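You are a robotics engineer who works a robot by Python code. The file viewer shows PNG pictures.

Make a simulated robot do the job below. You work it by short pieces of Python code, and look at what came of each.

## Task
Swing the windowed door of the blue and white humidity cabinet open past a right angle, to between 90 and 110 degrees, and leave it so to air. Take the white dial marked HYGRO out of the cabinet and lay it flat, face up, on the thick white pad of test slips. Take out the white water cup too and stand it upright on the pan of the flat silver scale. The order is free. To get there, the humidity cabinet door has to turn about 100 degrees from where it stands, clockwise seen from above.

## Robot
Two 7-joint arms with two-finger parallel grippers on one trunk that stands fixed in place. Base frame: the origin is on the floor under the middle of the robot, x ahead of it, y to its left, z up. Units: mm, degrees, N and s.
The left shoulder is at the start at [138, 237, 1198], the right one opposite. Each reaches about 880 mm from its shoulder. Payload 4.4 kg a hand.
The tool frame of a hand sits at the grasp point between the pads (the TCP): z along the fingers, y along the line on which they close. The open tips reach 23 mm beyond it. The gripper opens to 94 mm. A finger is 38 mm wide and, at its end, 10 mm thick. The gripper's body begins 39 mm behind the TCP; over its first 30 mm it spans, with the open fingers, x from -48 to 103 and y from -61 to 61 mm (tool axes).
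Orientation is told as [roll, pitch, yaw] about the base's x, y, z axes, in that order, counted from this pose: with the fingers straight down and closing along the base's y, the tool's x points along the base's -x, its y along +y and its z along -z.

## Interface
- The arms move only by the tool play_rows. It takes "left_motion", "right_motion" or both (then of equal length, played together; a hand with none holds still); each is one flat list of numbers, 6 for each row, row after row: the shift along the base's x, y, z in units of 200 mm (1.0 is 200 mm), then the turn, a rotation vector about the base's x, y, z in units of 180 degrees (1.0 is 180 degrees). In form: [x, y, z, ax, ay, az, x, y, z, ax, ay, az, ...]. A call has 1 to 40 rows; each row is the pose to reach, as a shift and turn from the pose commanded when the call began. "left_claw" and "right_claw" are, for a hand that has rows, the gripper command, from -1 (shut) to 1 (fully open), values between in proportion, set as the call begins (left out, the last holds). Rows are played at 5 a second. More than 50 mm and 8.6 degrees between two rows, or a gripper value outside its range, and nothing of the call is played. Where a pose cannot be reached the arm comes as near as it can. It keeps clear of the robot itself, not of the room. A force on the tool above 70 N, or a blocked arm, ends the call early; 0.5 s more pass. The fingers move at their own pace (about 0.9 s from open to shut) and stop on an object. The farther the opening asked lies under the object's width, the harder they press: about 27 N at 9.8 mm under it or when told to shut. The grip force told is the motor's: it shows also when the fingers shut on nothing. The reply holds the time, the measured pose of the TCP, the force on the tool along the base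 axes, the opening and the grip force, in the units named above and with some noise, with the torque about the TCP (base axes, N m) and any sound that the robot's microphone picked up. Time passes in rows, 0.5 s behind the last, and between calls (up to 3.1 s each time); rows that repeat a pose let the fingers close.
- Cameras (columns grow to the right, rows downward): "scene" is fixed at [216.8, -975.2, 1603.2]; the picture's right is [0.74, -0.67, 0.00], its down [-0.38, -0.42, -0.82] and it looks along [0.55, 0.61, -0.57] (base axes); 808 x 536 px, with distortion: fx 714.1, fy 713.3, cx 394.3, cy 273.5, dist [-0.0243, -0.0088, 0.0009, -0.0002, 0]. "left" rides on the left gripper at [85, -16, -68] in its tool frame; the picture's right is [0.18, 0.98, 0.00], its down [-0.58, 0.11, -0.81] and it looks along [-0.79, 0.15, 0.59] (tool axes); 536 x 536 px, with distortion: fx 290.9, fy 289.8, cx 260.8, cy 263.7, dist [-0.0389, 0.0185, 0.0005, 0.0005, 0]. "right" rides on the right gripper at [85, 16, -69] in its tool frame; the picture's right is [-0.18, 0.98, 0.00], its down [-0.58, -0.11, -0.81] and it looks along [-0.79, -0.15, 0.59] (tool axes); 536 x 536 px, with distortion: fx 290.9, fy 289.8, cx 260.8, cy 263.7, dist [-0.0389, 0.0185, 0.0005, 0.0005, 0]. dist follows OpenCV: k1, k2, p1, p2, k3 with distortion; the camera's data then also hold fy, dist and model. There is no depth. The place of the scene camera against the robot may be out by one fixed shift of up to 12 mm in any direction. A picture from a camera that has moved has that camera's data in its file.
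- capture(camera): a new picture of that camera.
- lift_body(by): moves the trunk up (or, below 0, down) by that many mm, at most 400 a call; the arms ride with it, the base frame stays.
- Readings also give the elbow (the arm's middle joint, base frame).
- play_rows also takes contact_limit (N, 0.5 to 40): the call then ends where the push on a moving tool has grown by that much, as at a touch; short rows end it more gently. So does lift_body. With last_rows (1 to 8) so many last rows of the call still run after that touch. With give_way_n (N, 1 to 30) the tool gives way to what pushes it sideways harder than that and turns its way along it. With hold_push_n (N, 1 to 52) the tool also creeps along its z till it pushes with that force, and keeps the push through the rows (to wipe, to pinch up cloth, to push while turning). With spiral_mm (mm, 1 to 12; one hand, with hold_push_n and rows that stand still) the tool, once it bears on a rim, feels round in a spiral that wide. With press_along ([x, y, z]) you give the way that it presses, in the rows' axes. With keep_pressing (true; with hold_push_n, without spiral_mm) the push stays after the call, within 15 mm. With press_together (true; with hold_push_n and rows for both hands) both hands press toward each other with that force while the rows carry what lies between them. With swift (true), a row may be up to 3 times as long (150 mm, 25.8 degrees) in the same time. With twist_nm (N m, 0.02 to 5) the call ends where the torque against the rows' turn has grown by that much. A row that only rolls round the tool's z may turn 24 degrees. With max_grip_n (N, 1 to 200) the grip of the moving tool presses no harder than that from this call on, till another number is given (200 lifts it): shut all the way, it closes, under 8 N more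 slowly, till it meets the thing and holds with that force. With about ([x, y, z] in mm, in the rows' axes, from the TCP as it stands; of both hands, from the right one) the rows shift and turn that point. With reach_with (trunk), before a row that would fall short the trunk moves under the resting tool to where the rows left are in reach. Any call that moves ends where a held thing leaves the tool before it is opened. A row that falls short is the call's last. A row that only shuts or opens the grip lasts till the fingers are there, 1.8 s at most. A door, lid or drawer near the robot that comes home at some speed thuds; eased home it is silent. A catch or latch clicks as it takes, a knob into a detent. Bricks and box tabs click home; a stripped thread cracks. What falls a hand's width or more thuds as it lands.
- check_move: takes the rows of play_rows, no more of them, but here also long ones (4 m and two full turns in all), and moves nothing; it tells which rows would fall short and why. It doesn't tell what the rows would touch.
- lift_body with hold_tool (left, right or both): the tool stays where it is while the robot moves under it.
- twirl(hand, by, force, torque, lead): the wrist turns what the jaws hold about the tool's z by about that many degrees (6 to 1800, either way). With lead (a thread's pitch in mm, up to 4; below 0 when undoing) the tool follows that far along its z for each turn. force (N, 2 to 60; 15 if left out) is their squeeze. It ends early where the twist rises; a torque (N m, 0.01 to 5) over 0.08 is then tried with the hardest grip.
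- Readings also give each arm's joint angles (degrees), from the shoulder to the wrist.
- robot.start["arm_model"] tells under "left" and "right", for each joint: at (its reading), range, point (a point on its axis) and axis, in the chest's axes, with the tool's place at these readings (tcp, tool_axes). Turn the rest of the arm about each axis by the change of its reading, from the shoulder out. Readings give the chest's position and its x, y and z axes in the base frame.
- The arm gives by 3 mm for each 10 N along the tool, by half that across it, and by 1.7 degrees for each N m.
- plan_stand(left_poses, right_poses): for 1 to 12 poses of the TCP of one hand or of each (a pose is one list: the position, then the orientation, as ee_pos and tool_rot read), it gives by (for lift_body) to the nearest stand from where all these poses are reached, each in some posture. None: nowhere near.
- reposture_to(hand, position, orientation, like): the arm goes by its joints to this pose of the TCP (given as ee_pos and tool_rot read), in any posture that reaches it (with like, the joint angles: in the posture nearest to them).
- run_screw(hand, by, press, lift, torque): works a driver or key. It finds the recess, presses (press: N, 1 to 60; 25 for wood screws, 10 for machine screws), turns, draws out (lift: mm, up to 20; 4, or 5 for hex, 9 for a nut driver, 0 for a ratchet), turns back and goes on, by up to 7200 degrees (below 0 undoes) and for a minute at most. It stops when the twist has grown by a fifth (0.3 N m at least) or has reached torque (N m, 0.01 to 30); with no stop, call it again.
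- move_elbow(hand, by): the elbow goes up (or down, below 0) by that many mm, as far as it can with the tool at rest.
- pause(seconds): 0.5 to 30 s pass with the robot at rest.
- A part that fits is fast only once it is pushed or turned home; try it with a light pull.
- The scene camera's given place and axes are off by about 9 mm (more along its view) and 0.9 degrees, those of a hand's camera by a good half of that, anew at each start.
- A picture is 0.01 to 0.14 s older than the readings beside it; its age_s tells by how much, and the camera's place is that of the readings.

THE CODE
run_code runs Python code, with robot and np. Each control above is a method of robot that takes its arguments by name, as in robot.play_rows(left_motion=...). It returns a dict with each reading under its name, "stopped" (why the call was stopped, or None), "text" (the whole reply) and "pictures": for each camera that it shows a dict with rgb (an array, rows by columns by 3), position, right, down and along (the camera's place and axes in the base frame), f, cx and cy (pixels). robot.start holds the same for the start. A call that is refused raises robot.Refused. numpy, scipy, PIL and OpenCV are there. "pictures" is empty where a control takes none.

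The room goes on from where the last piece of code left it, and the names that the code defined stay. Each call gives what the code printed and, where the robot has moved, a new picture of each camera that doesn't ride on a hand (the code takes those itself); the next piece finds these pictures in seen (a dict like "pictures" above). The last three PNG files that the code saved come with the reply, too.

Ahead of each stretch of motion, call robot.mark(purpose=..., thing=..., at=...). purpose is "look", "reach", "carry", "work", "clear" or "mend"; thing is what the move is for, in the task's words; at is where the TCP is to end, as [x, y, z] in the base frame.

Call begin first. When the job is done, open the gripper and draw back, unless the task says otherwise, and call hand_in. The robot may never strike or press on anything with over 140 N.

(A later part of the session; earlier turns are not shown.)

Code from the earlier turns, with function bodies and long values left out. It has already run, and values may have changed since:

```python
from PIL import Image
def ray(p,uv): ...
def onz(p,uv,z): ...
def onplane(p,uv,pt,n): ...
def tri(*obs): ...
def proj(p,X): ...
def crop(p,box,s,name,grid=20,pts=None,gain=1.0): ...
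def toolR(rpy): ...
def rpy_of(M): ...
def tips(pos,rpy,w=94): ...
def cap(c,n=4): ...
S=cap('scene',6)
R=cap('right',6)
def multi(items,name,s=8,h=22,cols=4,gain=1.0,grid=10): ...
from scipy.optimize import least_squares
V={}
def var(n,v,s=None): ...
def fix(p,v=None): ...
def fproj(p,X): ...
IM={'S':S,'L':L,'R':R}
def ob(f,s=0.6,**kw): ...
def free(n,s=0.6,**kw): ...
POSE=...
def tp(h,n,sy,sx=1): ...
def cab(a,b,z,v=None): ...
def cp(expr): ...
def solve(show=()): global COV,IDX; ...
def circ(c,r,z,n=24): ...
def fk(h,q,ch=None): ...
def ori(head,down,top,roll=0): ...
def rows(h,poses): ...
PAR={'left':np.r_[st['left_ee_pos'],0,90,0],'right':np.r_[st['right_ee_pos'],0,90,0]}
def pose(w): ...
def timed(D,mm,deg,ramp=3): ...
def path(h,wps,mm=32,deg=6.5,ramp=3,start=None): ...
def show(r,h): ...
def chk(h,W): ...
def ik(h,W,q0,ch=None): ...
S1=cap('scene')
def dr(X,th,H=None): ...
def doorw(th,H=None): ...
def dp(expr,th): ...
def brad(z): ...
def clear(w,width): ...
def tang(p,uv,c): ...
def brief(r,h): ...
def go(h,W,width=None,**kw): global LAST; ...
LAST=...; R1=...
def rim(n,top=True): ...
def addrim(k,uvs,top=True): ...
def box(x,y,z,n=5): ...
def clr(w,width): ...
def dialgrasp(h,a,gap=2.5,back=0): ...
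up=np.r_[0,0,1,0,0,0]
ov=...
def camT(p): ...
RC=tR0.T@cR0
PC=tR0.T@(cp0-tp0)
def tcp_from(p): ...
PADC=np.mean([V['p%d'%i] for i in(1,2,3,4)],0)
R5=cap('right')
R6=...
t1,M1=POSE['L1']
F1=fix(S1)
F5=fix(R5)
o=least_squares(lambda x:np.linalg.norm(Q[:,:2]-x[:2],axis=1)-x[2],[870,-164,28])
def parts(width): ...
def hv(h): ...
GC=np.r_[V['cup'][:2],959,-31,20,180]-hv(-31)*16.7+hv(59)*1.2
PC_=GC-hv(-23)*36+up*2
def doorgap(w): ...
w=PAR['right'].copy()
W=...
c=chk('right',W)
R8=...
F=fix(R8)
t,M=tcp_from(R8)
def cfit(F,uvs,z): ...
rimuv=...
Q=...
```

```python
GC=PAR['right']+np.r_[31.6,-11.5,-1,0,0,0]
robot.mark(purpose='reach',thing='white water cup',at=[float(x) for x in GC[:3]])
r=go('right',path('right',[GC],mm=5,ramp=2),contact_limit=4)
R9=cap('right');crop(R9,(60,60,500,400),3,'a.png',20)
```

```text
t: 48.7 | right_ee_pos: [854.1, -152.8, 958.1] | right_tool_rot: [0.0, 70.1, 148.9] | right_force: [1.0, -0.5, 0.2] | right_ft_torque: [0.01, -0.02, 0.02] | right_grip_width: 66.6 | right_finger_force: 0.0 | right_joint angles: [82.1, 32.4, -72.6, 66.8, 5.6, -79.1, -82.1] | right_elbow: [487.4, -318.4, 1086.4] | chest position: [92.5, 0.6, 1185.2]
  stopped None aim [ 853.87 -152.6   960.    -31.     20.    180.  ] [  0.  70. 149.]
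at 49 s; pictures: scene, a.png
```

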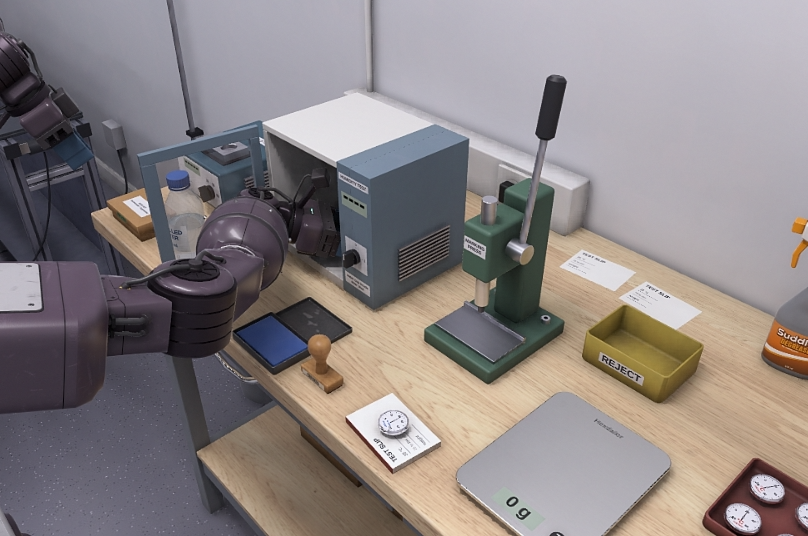

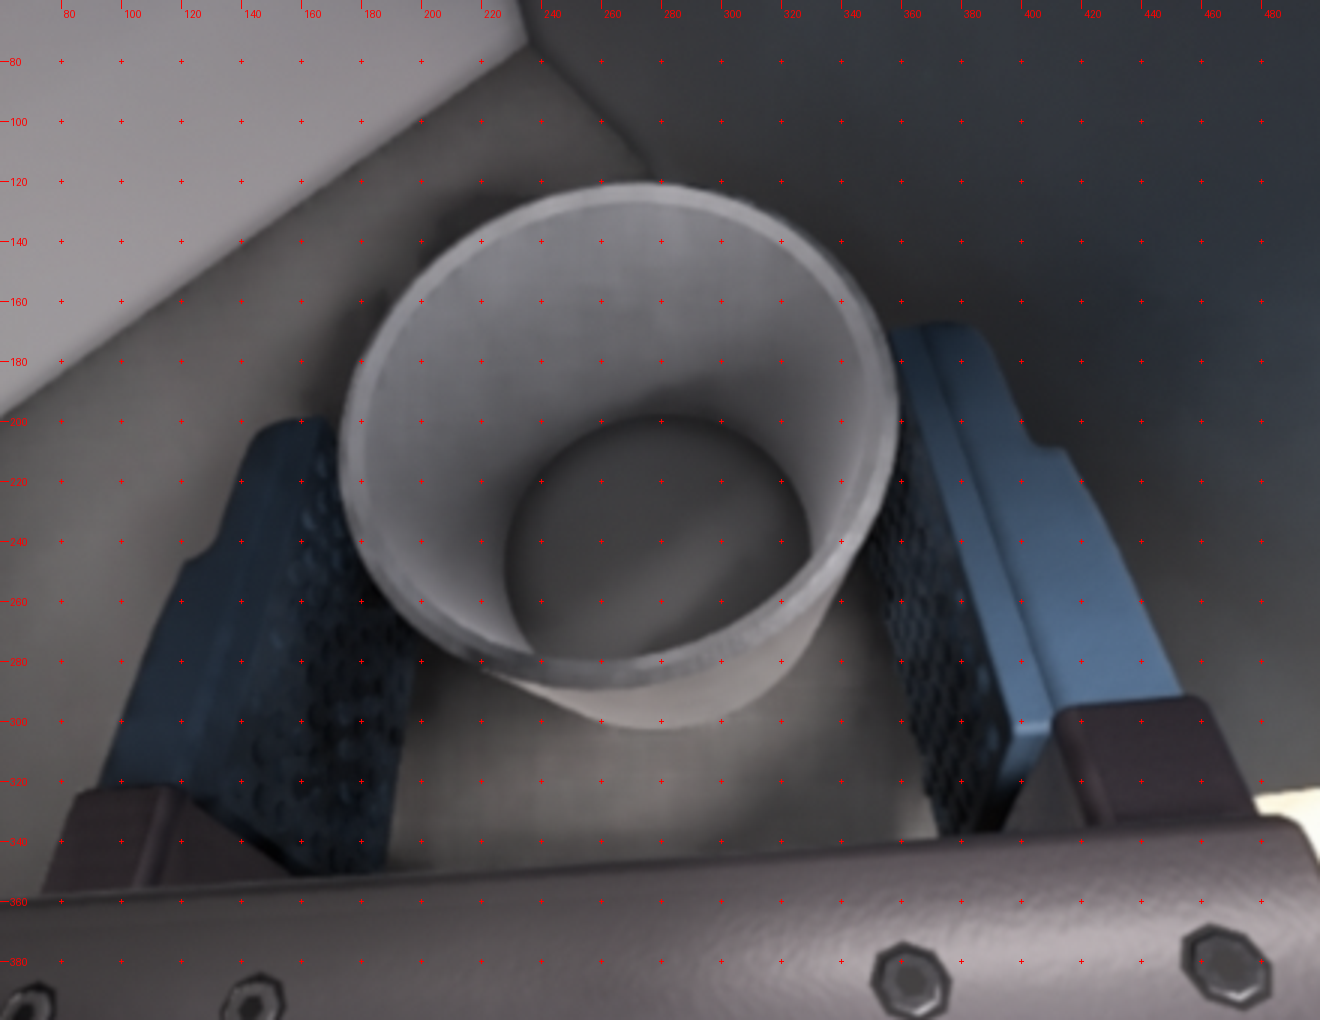

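```python
Sf=fix(S)
print('press',[onz(Sf,uv,925) for uv in[(424.5,329),(488,373),(564,322)]],tri((Sf,(490,238)),(fix(R),(232,333))))
F6=fix(R6)
for z in(912,916,920,924): print(z,[onz(Sf,uv,z)[:2] for uv in[(480,449.5),(530,411)]],[onz(F6,uv,z)[:2] for uv in[(455,20),(502,160)]])
r=go('right',[GC],0,max_grip_n=12)
R10=cap('right');crop(R10,(60,60,500,400),3,'a.png',20)
SC=onz(Sf,(575,462),918);PS=np.r_[SC[:2],918+33.5,-25,20,180]-hv(-25)*17;print(PS)
if 54<r['right_grip_width']<63:
    W=path('right',[[849,-148.5,967,-30,20,180],[810,-138,971,-22,20,180],[745,-138,979,-12,20,180]],mm=18,deg=4,ramp=3)
    for x in W: print(x.round(),{k:v for k,v in clr(x,60).items() if k!='cup'},round(doorgap(x)))
    robot.mark(purpose='carry',thing='white water cup',at=[float(x) for x in PS[:3]])
    r=go('right',W)
    R11=cap('right');crop(R11,(60,60,500,400),3,'b.png',20)
    S11=cap('scene');crop(S11,(240,160,380,310),7,'c.png',10,gain=1.3)
```

```text
press [array([ 799.59, -387.9 ,  925.  ]), array([ 797.95, -513.31,  925.  ]), array([ 963.07, -515.46,  925.  ])] (array([ 837.31, -462.59, 1064.73]), [30.59919946643548, 30.599199466435376])
912 [array([ 699.76, -589.57]), array([ 795.53, -589.56])] [array([ 746.12, -600.3 ]), array([ 667.75, -600.12])]
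916 [array([ 696.98, -591.77]), array([ 792.18, -591.76])] [array([ 742.52, -597.47]), array([ 666.37, -597.29])]
920 [array([ 694.2 , -593.97]), array([ 788.84, -593.96])] [array([ 738.92, -594.63]), array([ 664.98, -594.46])]
924 [array([ 691.42, -596.17]), array([ 785.49, -596.16])] [array([ 735.33, -591.8 ]), array([ 663.6 , -591.63])]
t: 49.7 | right_ee_pos: [854.1, -152.7, 958.0] | right_tool_rot: [0.0, 70.3, 148.9] | right_force: [0.7, -0.4, 3.3] | right_mean force: [0.1, -0.17, 0.4] | right_ft_torque: [-0.02, -0.03, -0.01] | right_grip_width: 60.3 | right_finger_force: 10.1 | right_joint angles: [82.0, 32.4, -72.6, 66.7, 5.6, -79.1, -82.1] | right_elbow: [489.8, -318.4, 1087.2] | chest position: [92.2, 0.6, 1185.3]
  stopped None aim [ 853.87 -152.6   960.    -31.     20.    180.  ] [  0.  70. 149.]
[ 749.39 -675.18  951.5   -25.     20.    180.  ]
[ 853. -151.  963.  -31.   20.  180.] {'left': (26.5, 'body'), 'right': (9.7, 'tipR'), 'floor': (10.0, 'box'), 'top': (20.4, 'cam')} 20
[ 847. -148.  968.  -30.   20.  180.] {'left': (27.3, 'body'), 'right': (13.5, 'tipR'), 'floor': (15.0, 'box'), 'top': (15.5, 'cam')} 20
[ 834. -142.  969.  -27.   20.  180.] {'left': (33.7, 'body'), 'right': (18.8, 'tipR'), 'floor': (17.2, 'box'), 'top': (14.8, 'cam')} 23
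[ 819. -139.  970.  -24.   20.  180.] {'left': (41.6, 'body'), 'right': (23.0, 'tipR'), 'floor': (20.0, 'tipL'), 'top': (20.7, 'cam')} 30
[ 803. -138.  972.  -21.   20.  180.] {'left': (50.1, 'plate'), 'right': (24.2, 'tipR'), 'floor': (21.5, 'tipR'), 'top': (24.8, 'cam')} 39
[ 787. -138.  974.  -18.   20.  180.] {'left': (57.3, 'plate'), 'right': (24.7, 'tipR'), 'floor': (23.4, 'tipL'), 'top': (29.6, 'cam')} 48
[ 771. -138.  976.  -16.   20.  180.] {'left': (65.1, 'plate'), 'right': (25.7, 'tipR'), 'floor': (25.4, 'tipL'), 'top': (39.6, 'cam')} 57
[ 757. -138.  977.  -14.   20.  180.] {'left': (72.1, 'fingL'), 'right': (30.6, 'tipR'), 'floor': (29.0, 'tipL'), 'top': (50.9, 'cam')} 64
[ 748. -138.  979.  -12.   20.  180.] {'left': (74.5, 'fingL'), 'right': (35.5, 'tipR'), 'floor': (34.2, 'tipL'), 'top': (58.4, 'cam')} 68
[ 745. -138.  979.  -12.   20.  180.] {'left': (75.7, 'fingL'), 'right': (37.6, 'tipR'), 'floor': (36.6, 'tipL'), 'top': (61.3, 'cam')} 69
t: 52.2 | right_ee_pos: [743.5, -136.2, 977.8] | right_tool_rot: [-0.2, 70.2, 167.6] | right_force: [-0.4, 0.9, -0.1] | right_ft_torque: [0.0, -0.02, 0.0] | right_grip_width: 60.3 | right_finger_force: 10.8 | right_joint angles: [78.0, 47.9, -74.7, 102.0, 3.3, -80.4, -82.9] | right_elbow: [455.9, -416.4, 1099.6] | chest position: [92.9, -0.1, 1184.0]
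  stopped None aim [ 745. -138.  979.  -12.   20.  180.] [  0.  70. 168.]
at 52 s; pictures: scene, a.png, b.png, c.png
```

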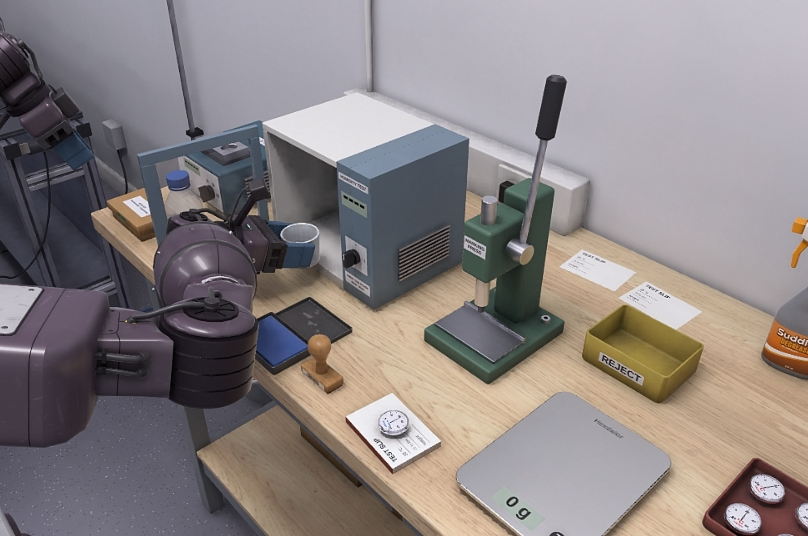

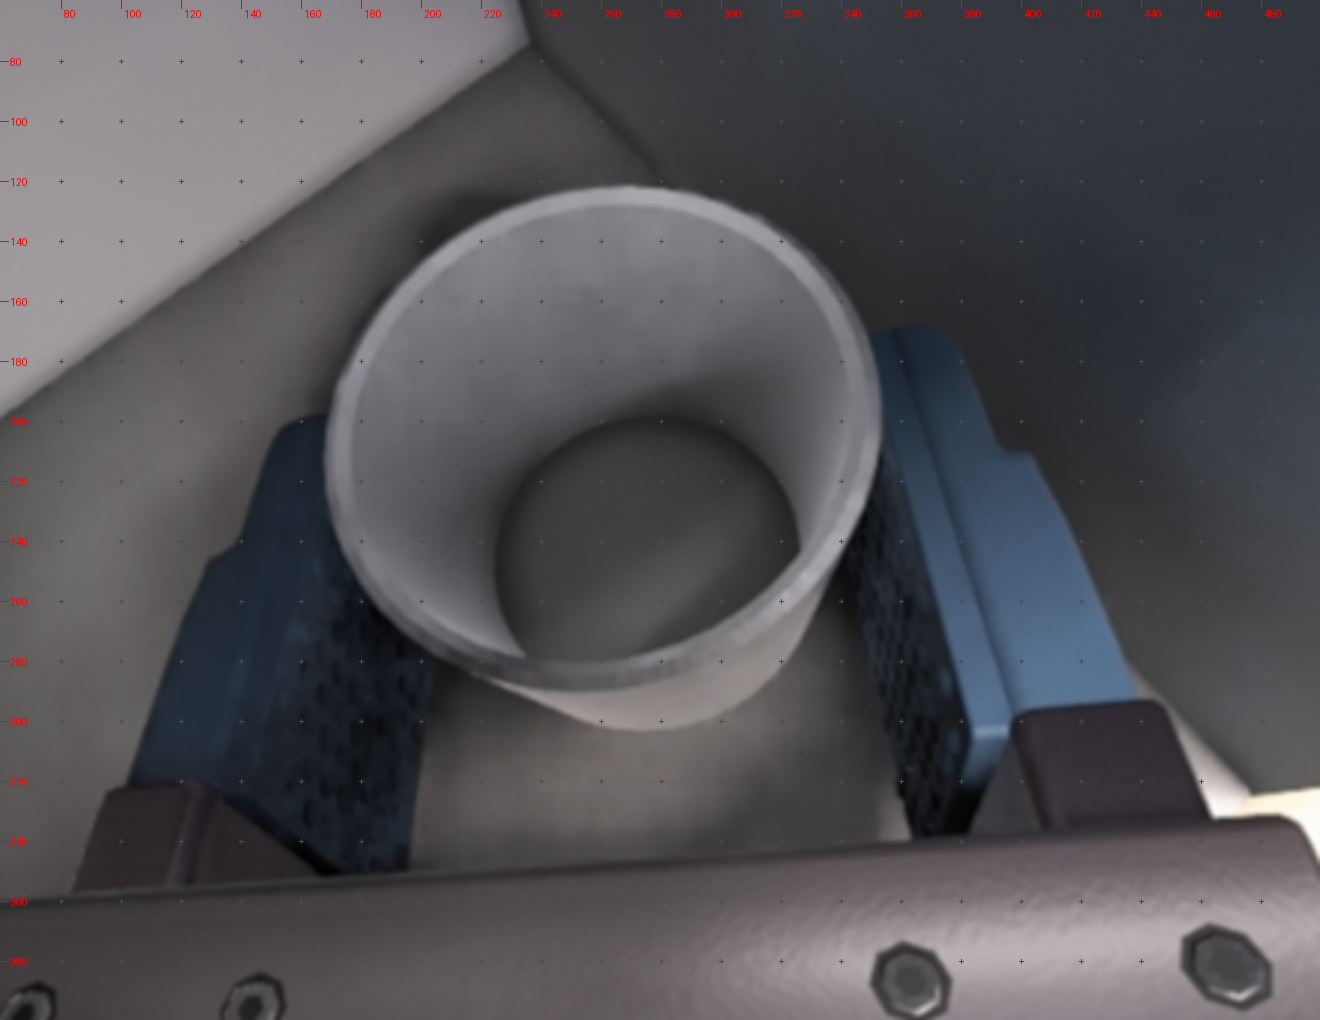

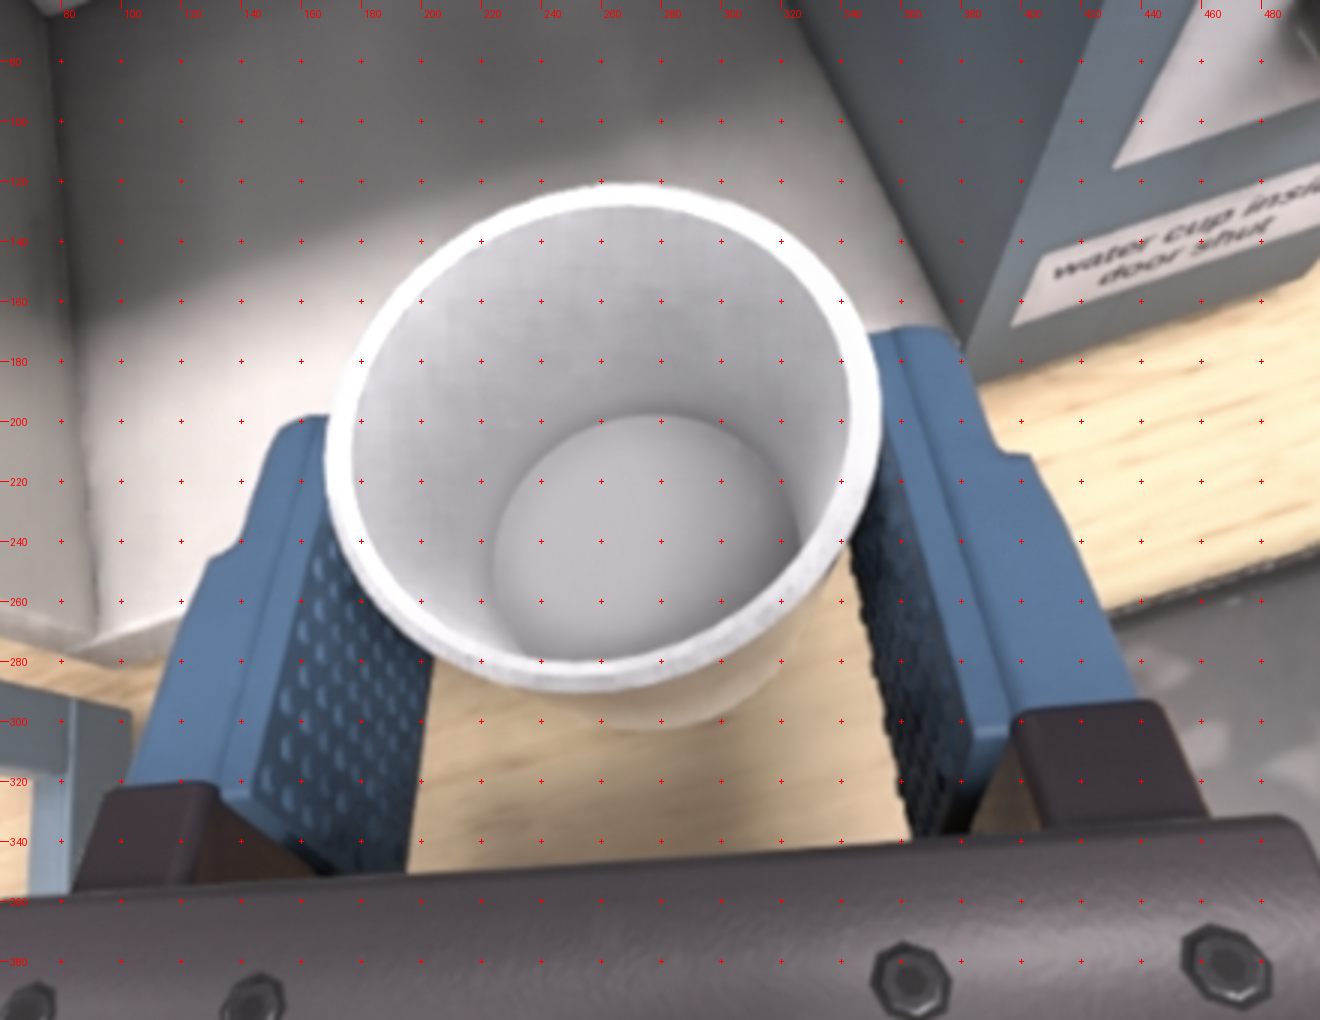

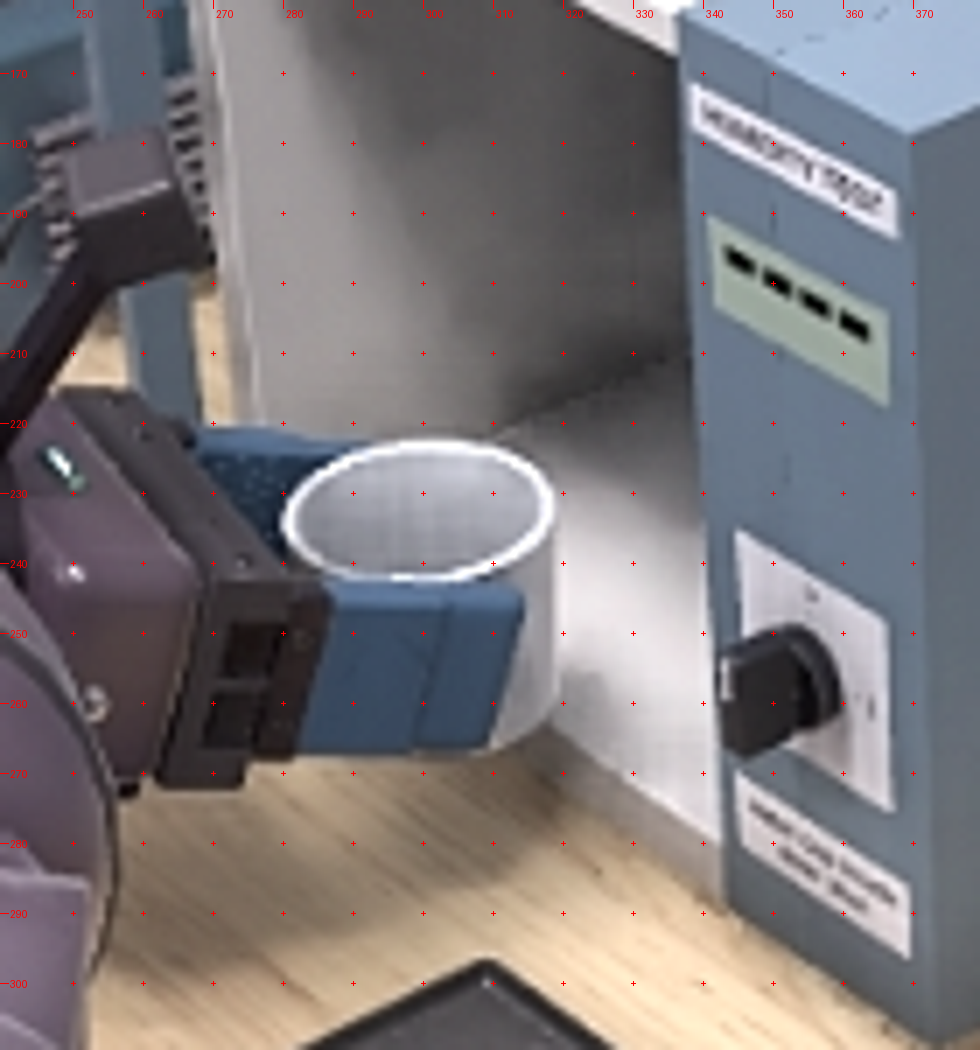

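```python
PS=np.r_[762,-681,953.8,-25,20,180]-hv(-25)*17
W=path('right',[[700,-200,1025,-12,20,180],[680,-350,1048,-15,20,180],[692,-540,1030,-20,20,180],[735,-655,998,-24,20,180],PS+up*14],mm=30,ramp=4)
c=chk('right',W);print(W.round(),c)
for w,(q,e,Pn) in list(zip(W,ik('right',W,LAST['right_joint angles'])))[::-6]: print(q.round(),Pn[3].round(),Pn[5].round())
if c.startswith('every'):
    robot.mark(purpose='carry',thing='white water cup',at=[float(x) for x in PS[:3]])
    r=go('right',W)
    R12=cap('right');crop(R12,(0,0,536,400),3,'a.png',20)
    S12=cap('scene');crop(S12,(420,330,700,536),5,'b.png',20)
```

```text
[[ 742. -140.  982.  -12.   20.  180.]
 [ 735. -147.  989.  -12.   20.  180.]
 [ 724. -159. 1000.  -12.   20.  180.]
 [ 711. -177. 1014.  -12.   20.  180.]
 [ 700. -202. 1025.  -12.   20.  180.]
 [ 693. -230. 1033.  -12.   20.  180.]
 [ 688. -258. 1039.  -13.   20.  180.]
 [ 684. -288. 1044.  -13.   20.  180.]
 [ 681. -317. 1047.  -14.   20.  180.]
 [ 680. -347. 1048.  -15.   20.  180.]
 [ 680. -377. 1047.  -16.   20.  180.]
 [ 681. -406. 1046.  -16.   20.  180.]
 [ 683. -436. 1043.  -17.   20.  180.]
 [ 685. -466. 1040.  -18.   20.  180.]
 [ 687. -495. 1036.  -19.   20.  180.]
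 [ 690. -524. 1032.  -20.   20.  180.]
 [ 694. -554. 1028.  -20.   20.  180.]
 [ 702. -582. 1023.  -21.   20.  180.]
 [ 713. -609. 1017.  -22.   20.  180.]
 [ 725. -635. 1008.  -23.   20.  180.]
 [ 736. -656.  997.  -24.   20.  180.]
 [ 742. -667.  982.  -25.   20.  180.]
 [ 745. -672.  972.  -25.   20.  180.]
 [ 747. -674.  968.  -25.   20.  180.]] every row is in reach
[ 61.  83. -71.  71.   1. -24. -72.] [ 295. -580. 1168.] [ 609. -610. 1023.]
[ 64.  94. -72.  97.   5. -37. -74.] [ 253. -596. 1223.] [ 560. -527. 1078.]
[ 70.  88. -70. 118.   9. -60. -80.] [ 289. -582. 1212.] [ 535. -364. 1101.]
[ 76.  66. -71. 119.   8. -80. -84.] [ 399. -506. 1151.] [ 544. -197. 1088.]
t: 57.3 | right_ee_pos: [748.2, -674.0, 968.2] | right_tool_rot: [-0.5, 69.8, 154.6] | right_force: [-0.1, 0.8, -1.0] | right_ft_torque: [0.02, -0.02, 0.0] | right_grip_width: 60.3 | right_finger_force: 10.3 | right_joint angles: [60.7, 83.2, -70.5, 70.7, 1.3, -23.5, -72.3] | right_elbow: [296.4, -578.8, 1166.2] | chest position: [91.7, 0.8, 1184.2]
  stopped None aim [ 746.59 -673.82  967.8   -25.     20.    180.  ] [  0.  70. 155.]
at 57 s; pictures: scene, a.png, b.png
```

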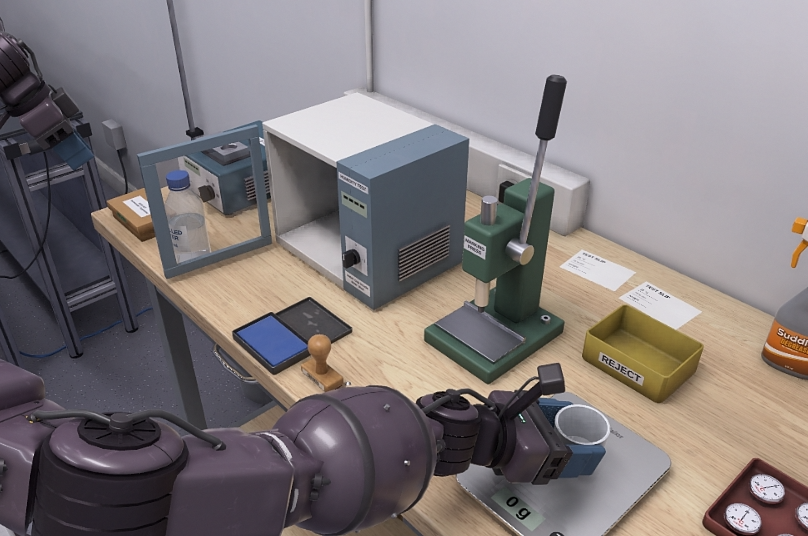

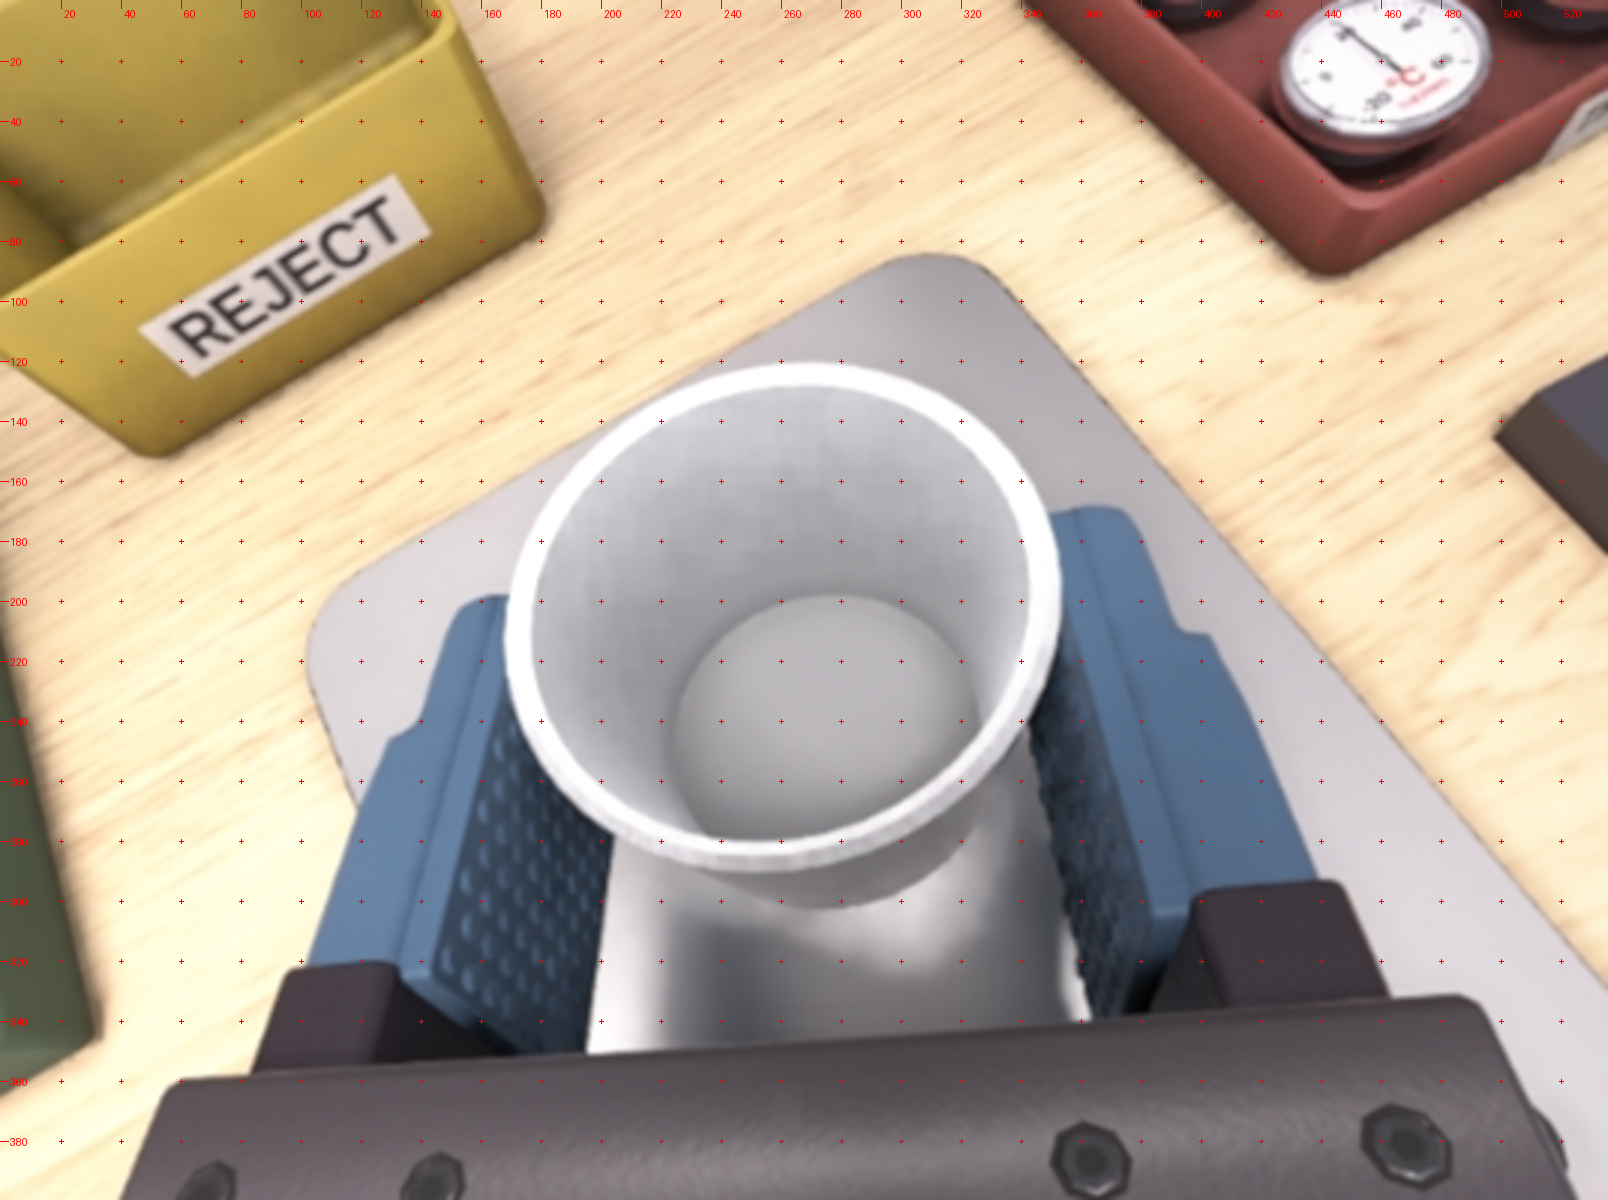

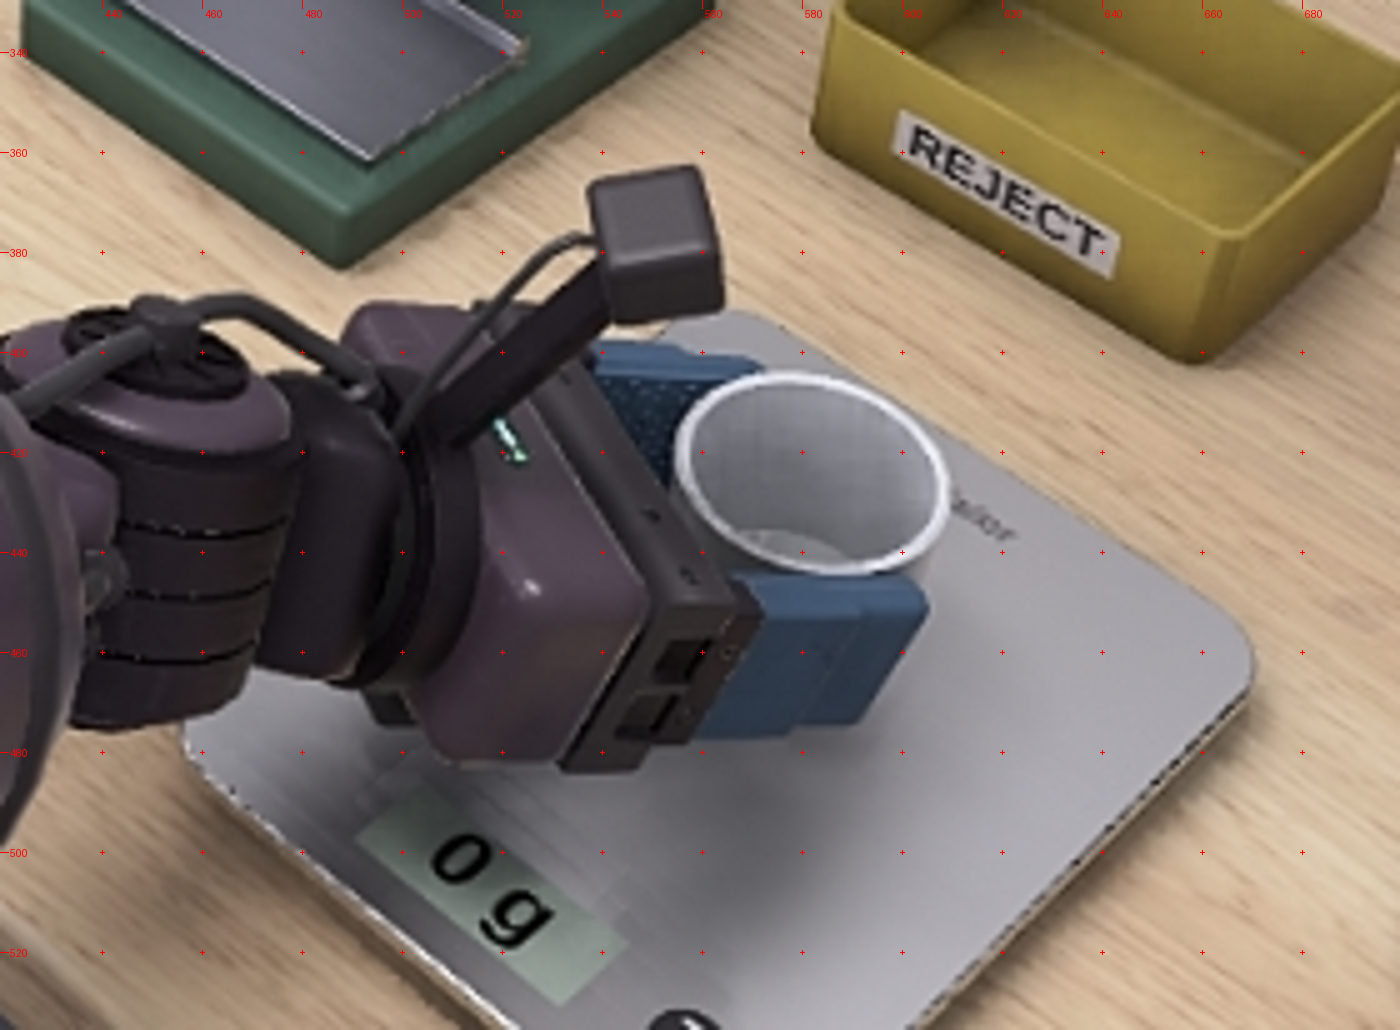

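```python
w=PAR['right'].copy()
W=[w-up*d for d in(3,6,9,11,12.3,13.5,14.7,15.9,17.1,18.3,19.5)]
r=go('right',W,contact_limit=2.5)
R13=cap('right');crop(R13,(60,60,500,400),3,'a.png',20)
S13=cap('scene');crop(S13,(420,330,700,536),5,'b.png',20)
```

```text
t: 59.5 | right_ee_pos: [747.6, -675.0, 952.5] | right_tool_rot: [-0.4, 69.8, 154.7] | right_force: [0.0, -0.5, 0.5] | right_ft_torque: [-0.03, -0.01, 0.03] | right_grip_width: 60.3 | right_finger_force: 10.2 | right_joint angles: [58.9, 81.9, -69.2, 69.8, -1.5, -23.6, -70.4] | right_elbow: [298.3, -578.5, 1157.1] | chest position: [91.7, 0.8, 1184.1] | stopped in row 8 (right hand): the force on the tool changed by as much as was asked; the commanded pose now lies on the row's line, as far along as the tool got
  stopped stopped in row 8 (right hand): the force on the tool changed by as much as was asked; the commanded pose now lies on the row's line, as far along as the tool got aim [ 747.6 -675.   952.5  -25.    20.   180. ] [  0.  70. 155.]
at 60 s; pictures: scene, a.png, b.png
```

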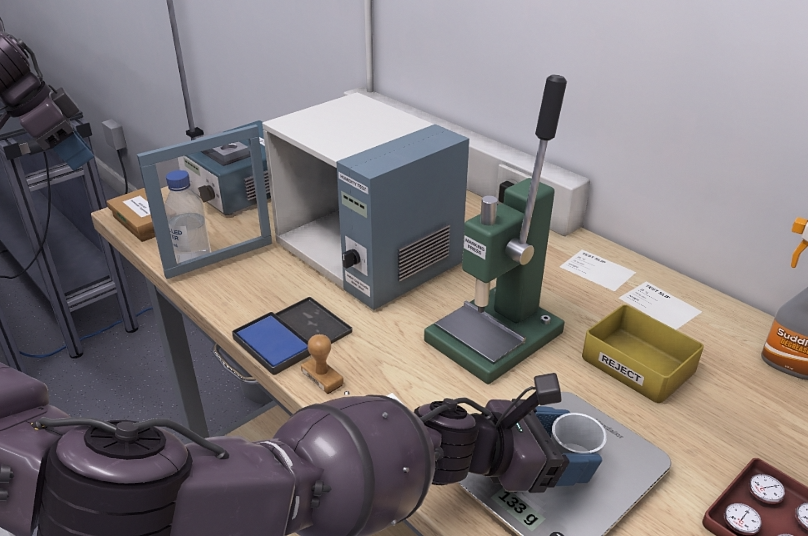

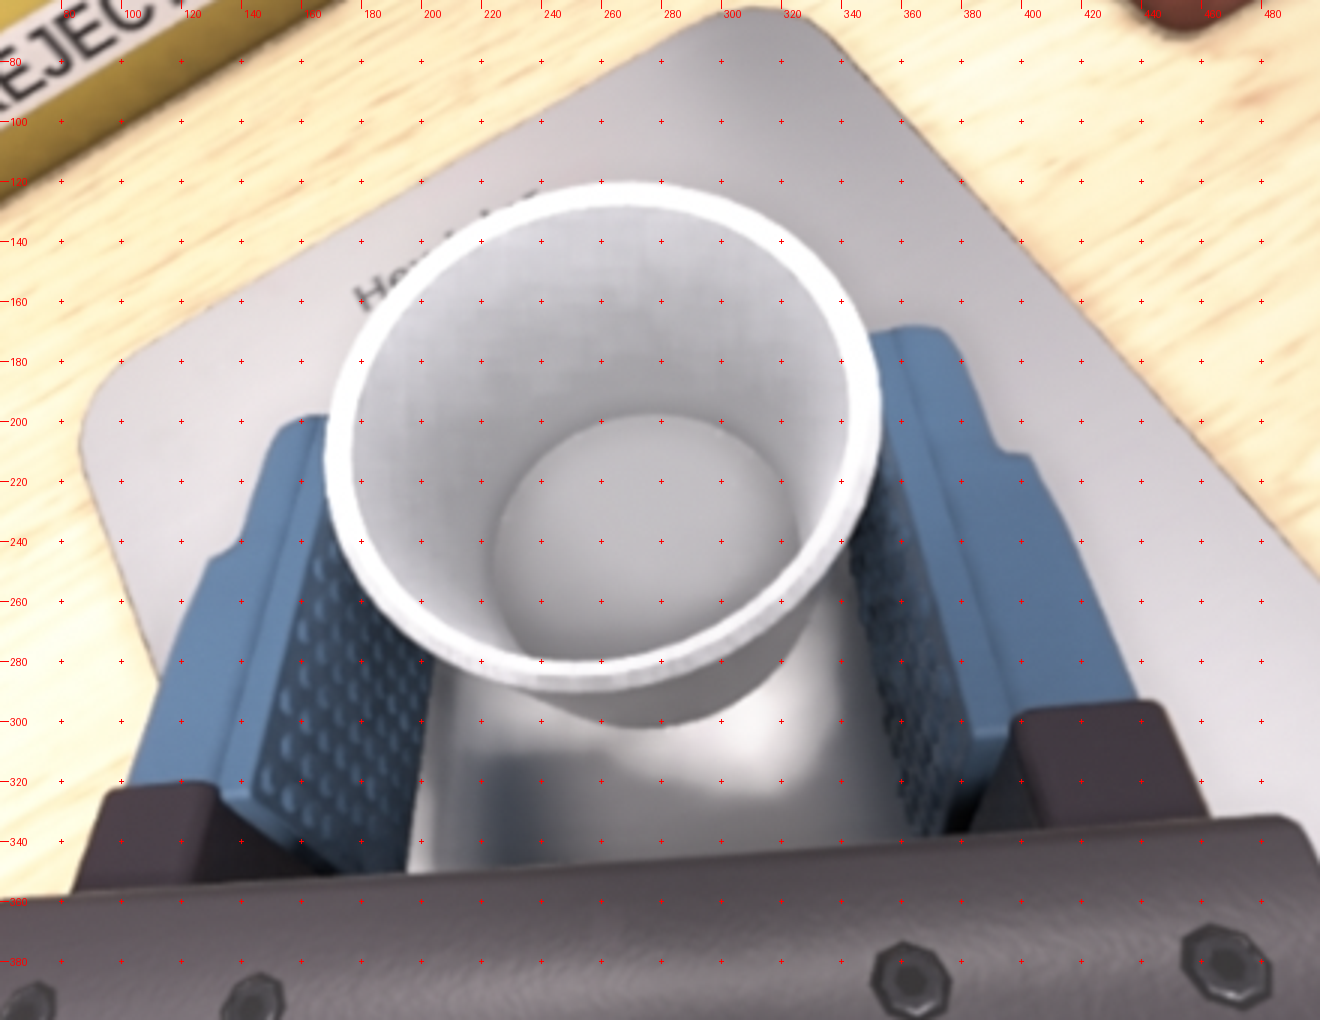

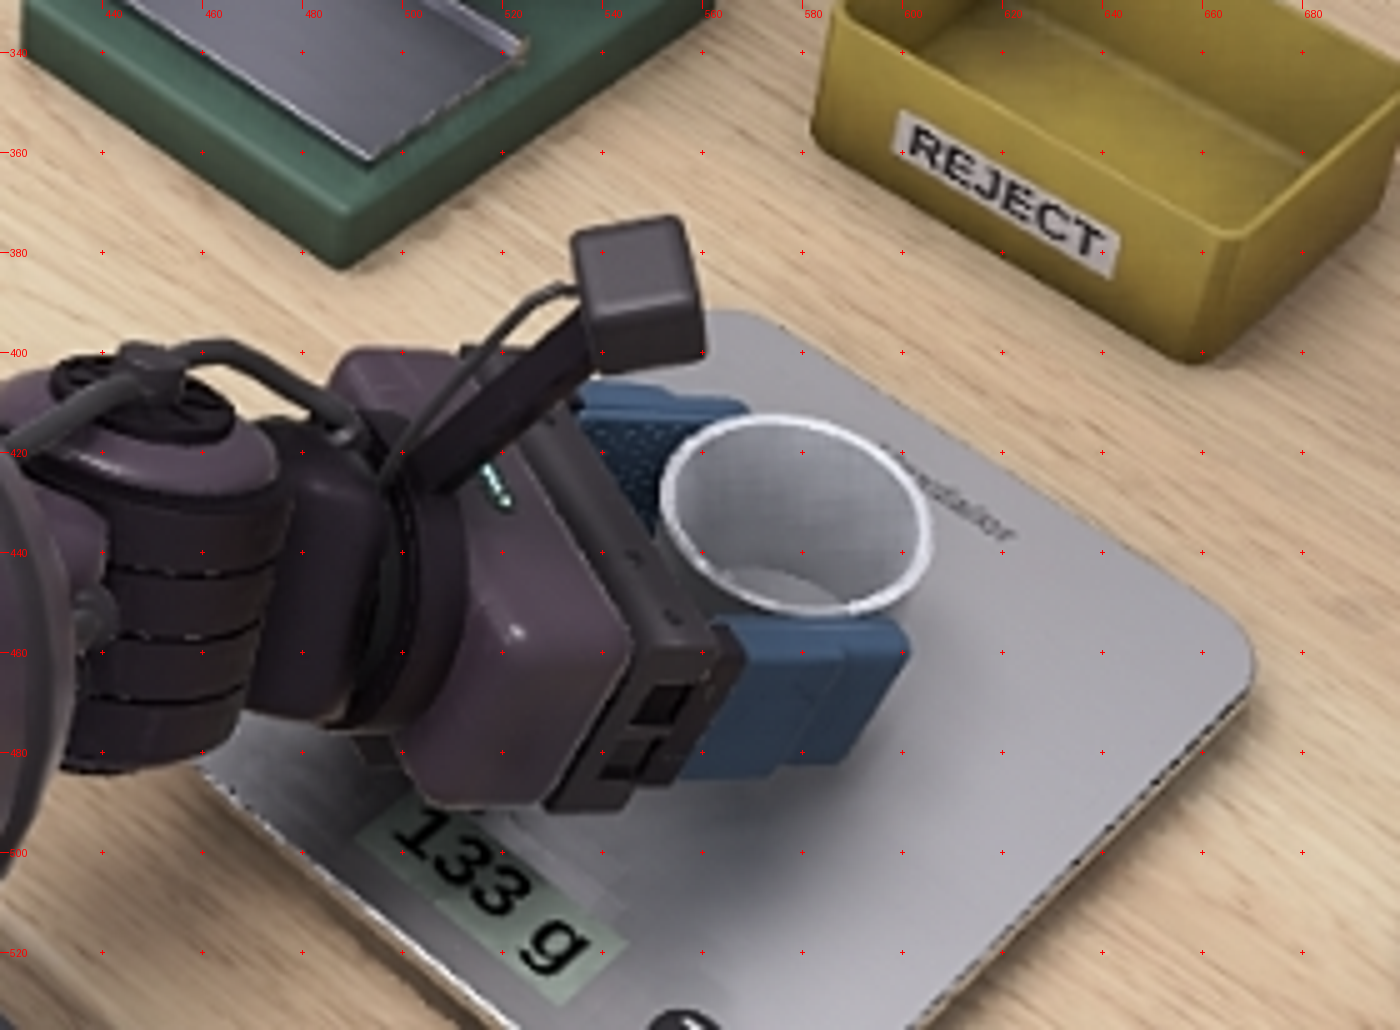

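```python
w=PAR['right'].copy()
end=np.array([565,-565,1050,-20,20,180.])
p,M=pose(end);q=dict(R13);q['position']=p+M@PC;q['right'],q['down'],q['along']=(M@RC).T;print(proj(fix(q),[PADC+[0,0,12],[762,-681,950]]))
W=path('right',[w-hv(-25)*42+up*16,end],mm=30,ramp=3);c=chk('right',W);print(c)
if c.startswith('every'):
    robot.mark(purpose='clear',thing='white water cup',at=[float(x) for x in end[:3]])
    r=go('right',[w],94)
    if r['right_grip_width']>75: r=go('right',W)
    R14=cap('right');crop(R14,(0,0,536,400),2,'a.png',0)
    SE=cap('scene');Sf=fix(SE)
    crop(SE,(110,110,380,310),5,'b.png',10,proj(Sf,[dr(cp(e)(V),th) for e in['0,-dw,dz1','0,-dw,dz0'] for th in(90,98,110)]),gain=1.2)
    d=np.abs(SE['rgb'].astype(int)-S['rgb'].astype(int)).max(2)
    Image.fromarray(np.clip(d*4,0,255).astype(np.uint8)).resize((1212,804)).save('c.png')
```

```text
[[174.75 261.01]
 [311.19  50.11]]
every row is in reach
t: 60.5 | right_ee_pos: [747.6, -674.9, 952.4] | right_tool_rot: [-0.5, 69.9, 154.7] | right_force: [0.9, 0.1, 0.6] | right_mean force: [0.19, -0.21, 0.32] | right_ft_torque: [-0.04, -0.03, 0.01] | right_grip_width: 93.7 | right_finger_force: 0.1 | right_joint angles: [58.9, 81.9, -69.2, 69.9, -1.4, -23.6, -70.4] | right_elbow: [298.3, -578.5, 1157.1] | chest position: [91.7, 0.7, 1184.1]
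  stopped None aim [ 747.6 -675.   952.5  -25.    20.   180. ] [  0.  70. 155.]
t: 63.2 | right_ee_pos: [565.6, -562.9, 1049.9] | right_tool_rot: [0.0, 70.2, 159.8] | right_force: [-0.4, 0.1, 0.2] | right_ft_torque: [-0.02, 0.01, -0.02] | right_grip_width: 93.7 | right_finger_force: 0.1 | right_joint angles: [48.0, 114.5, -65.5, 122.3, -6.1, -42.1, -56.2] | right_elbow: [155.4, -592.9, 1311.2] | chest position: [91.7, 0.7, 1184.1]
  stopped None aim [ 565. -565. 1050.  -20.   20.  180.] [  0.  70. 160.]
at 63 s; pictures: scene, a.png, b.png, c.png
```

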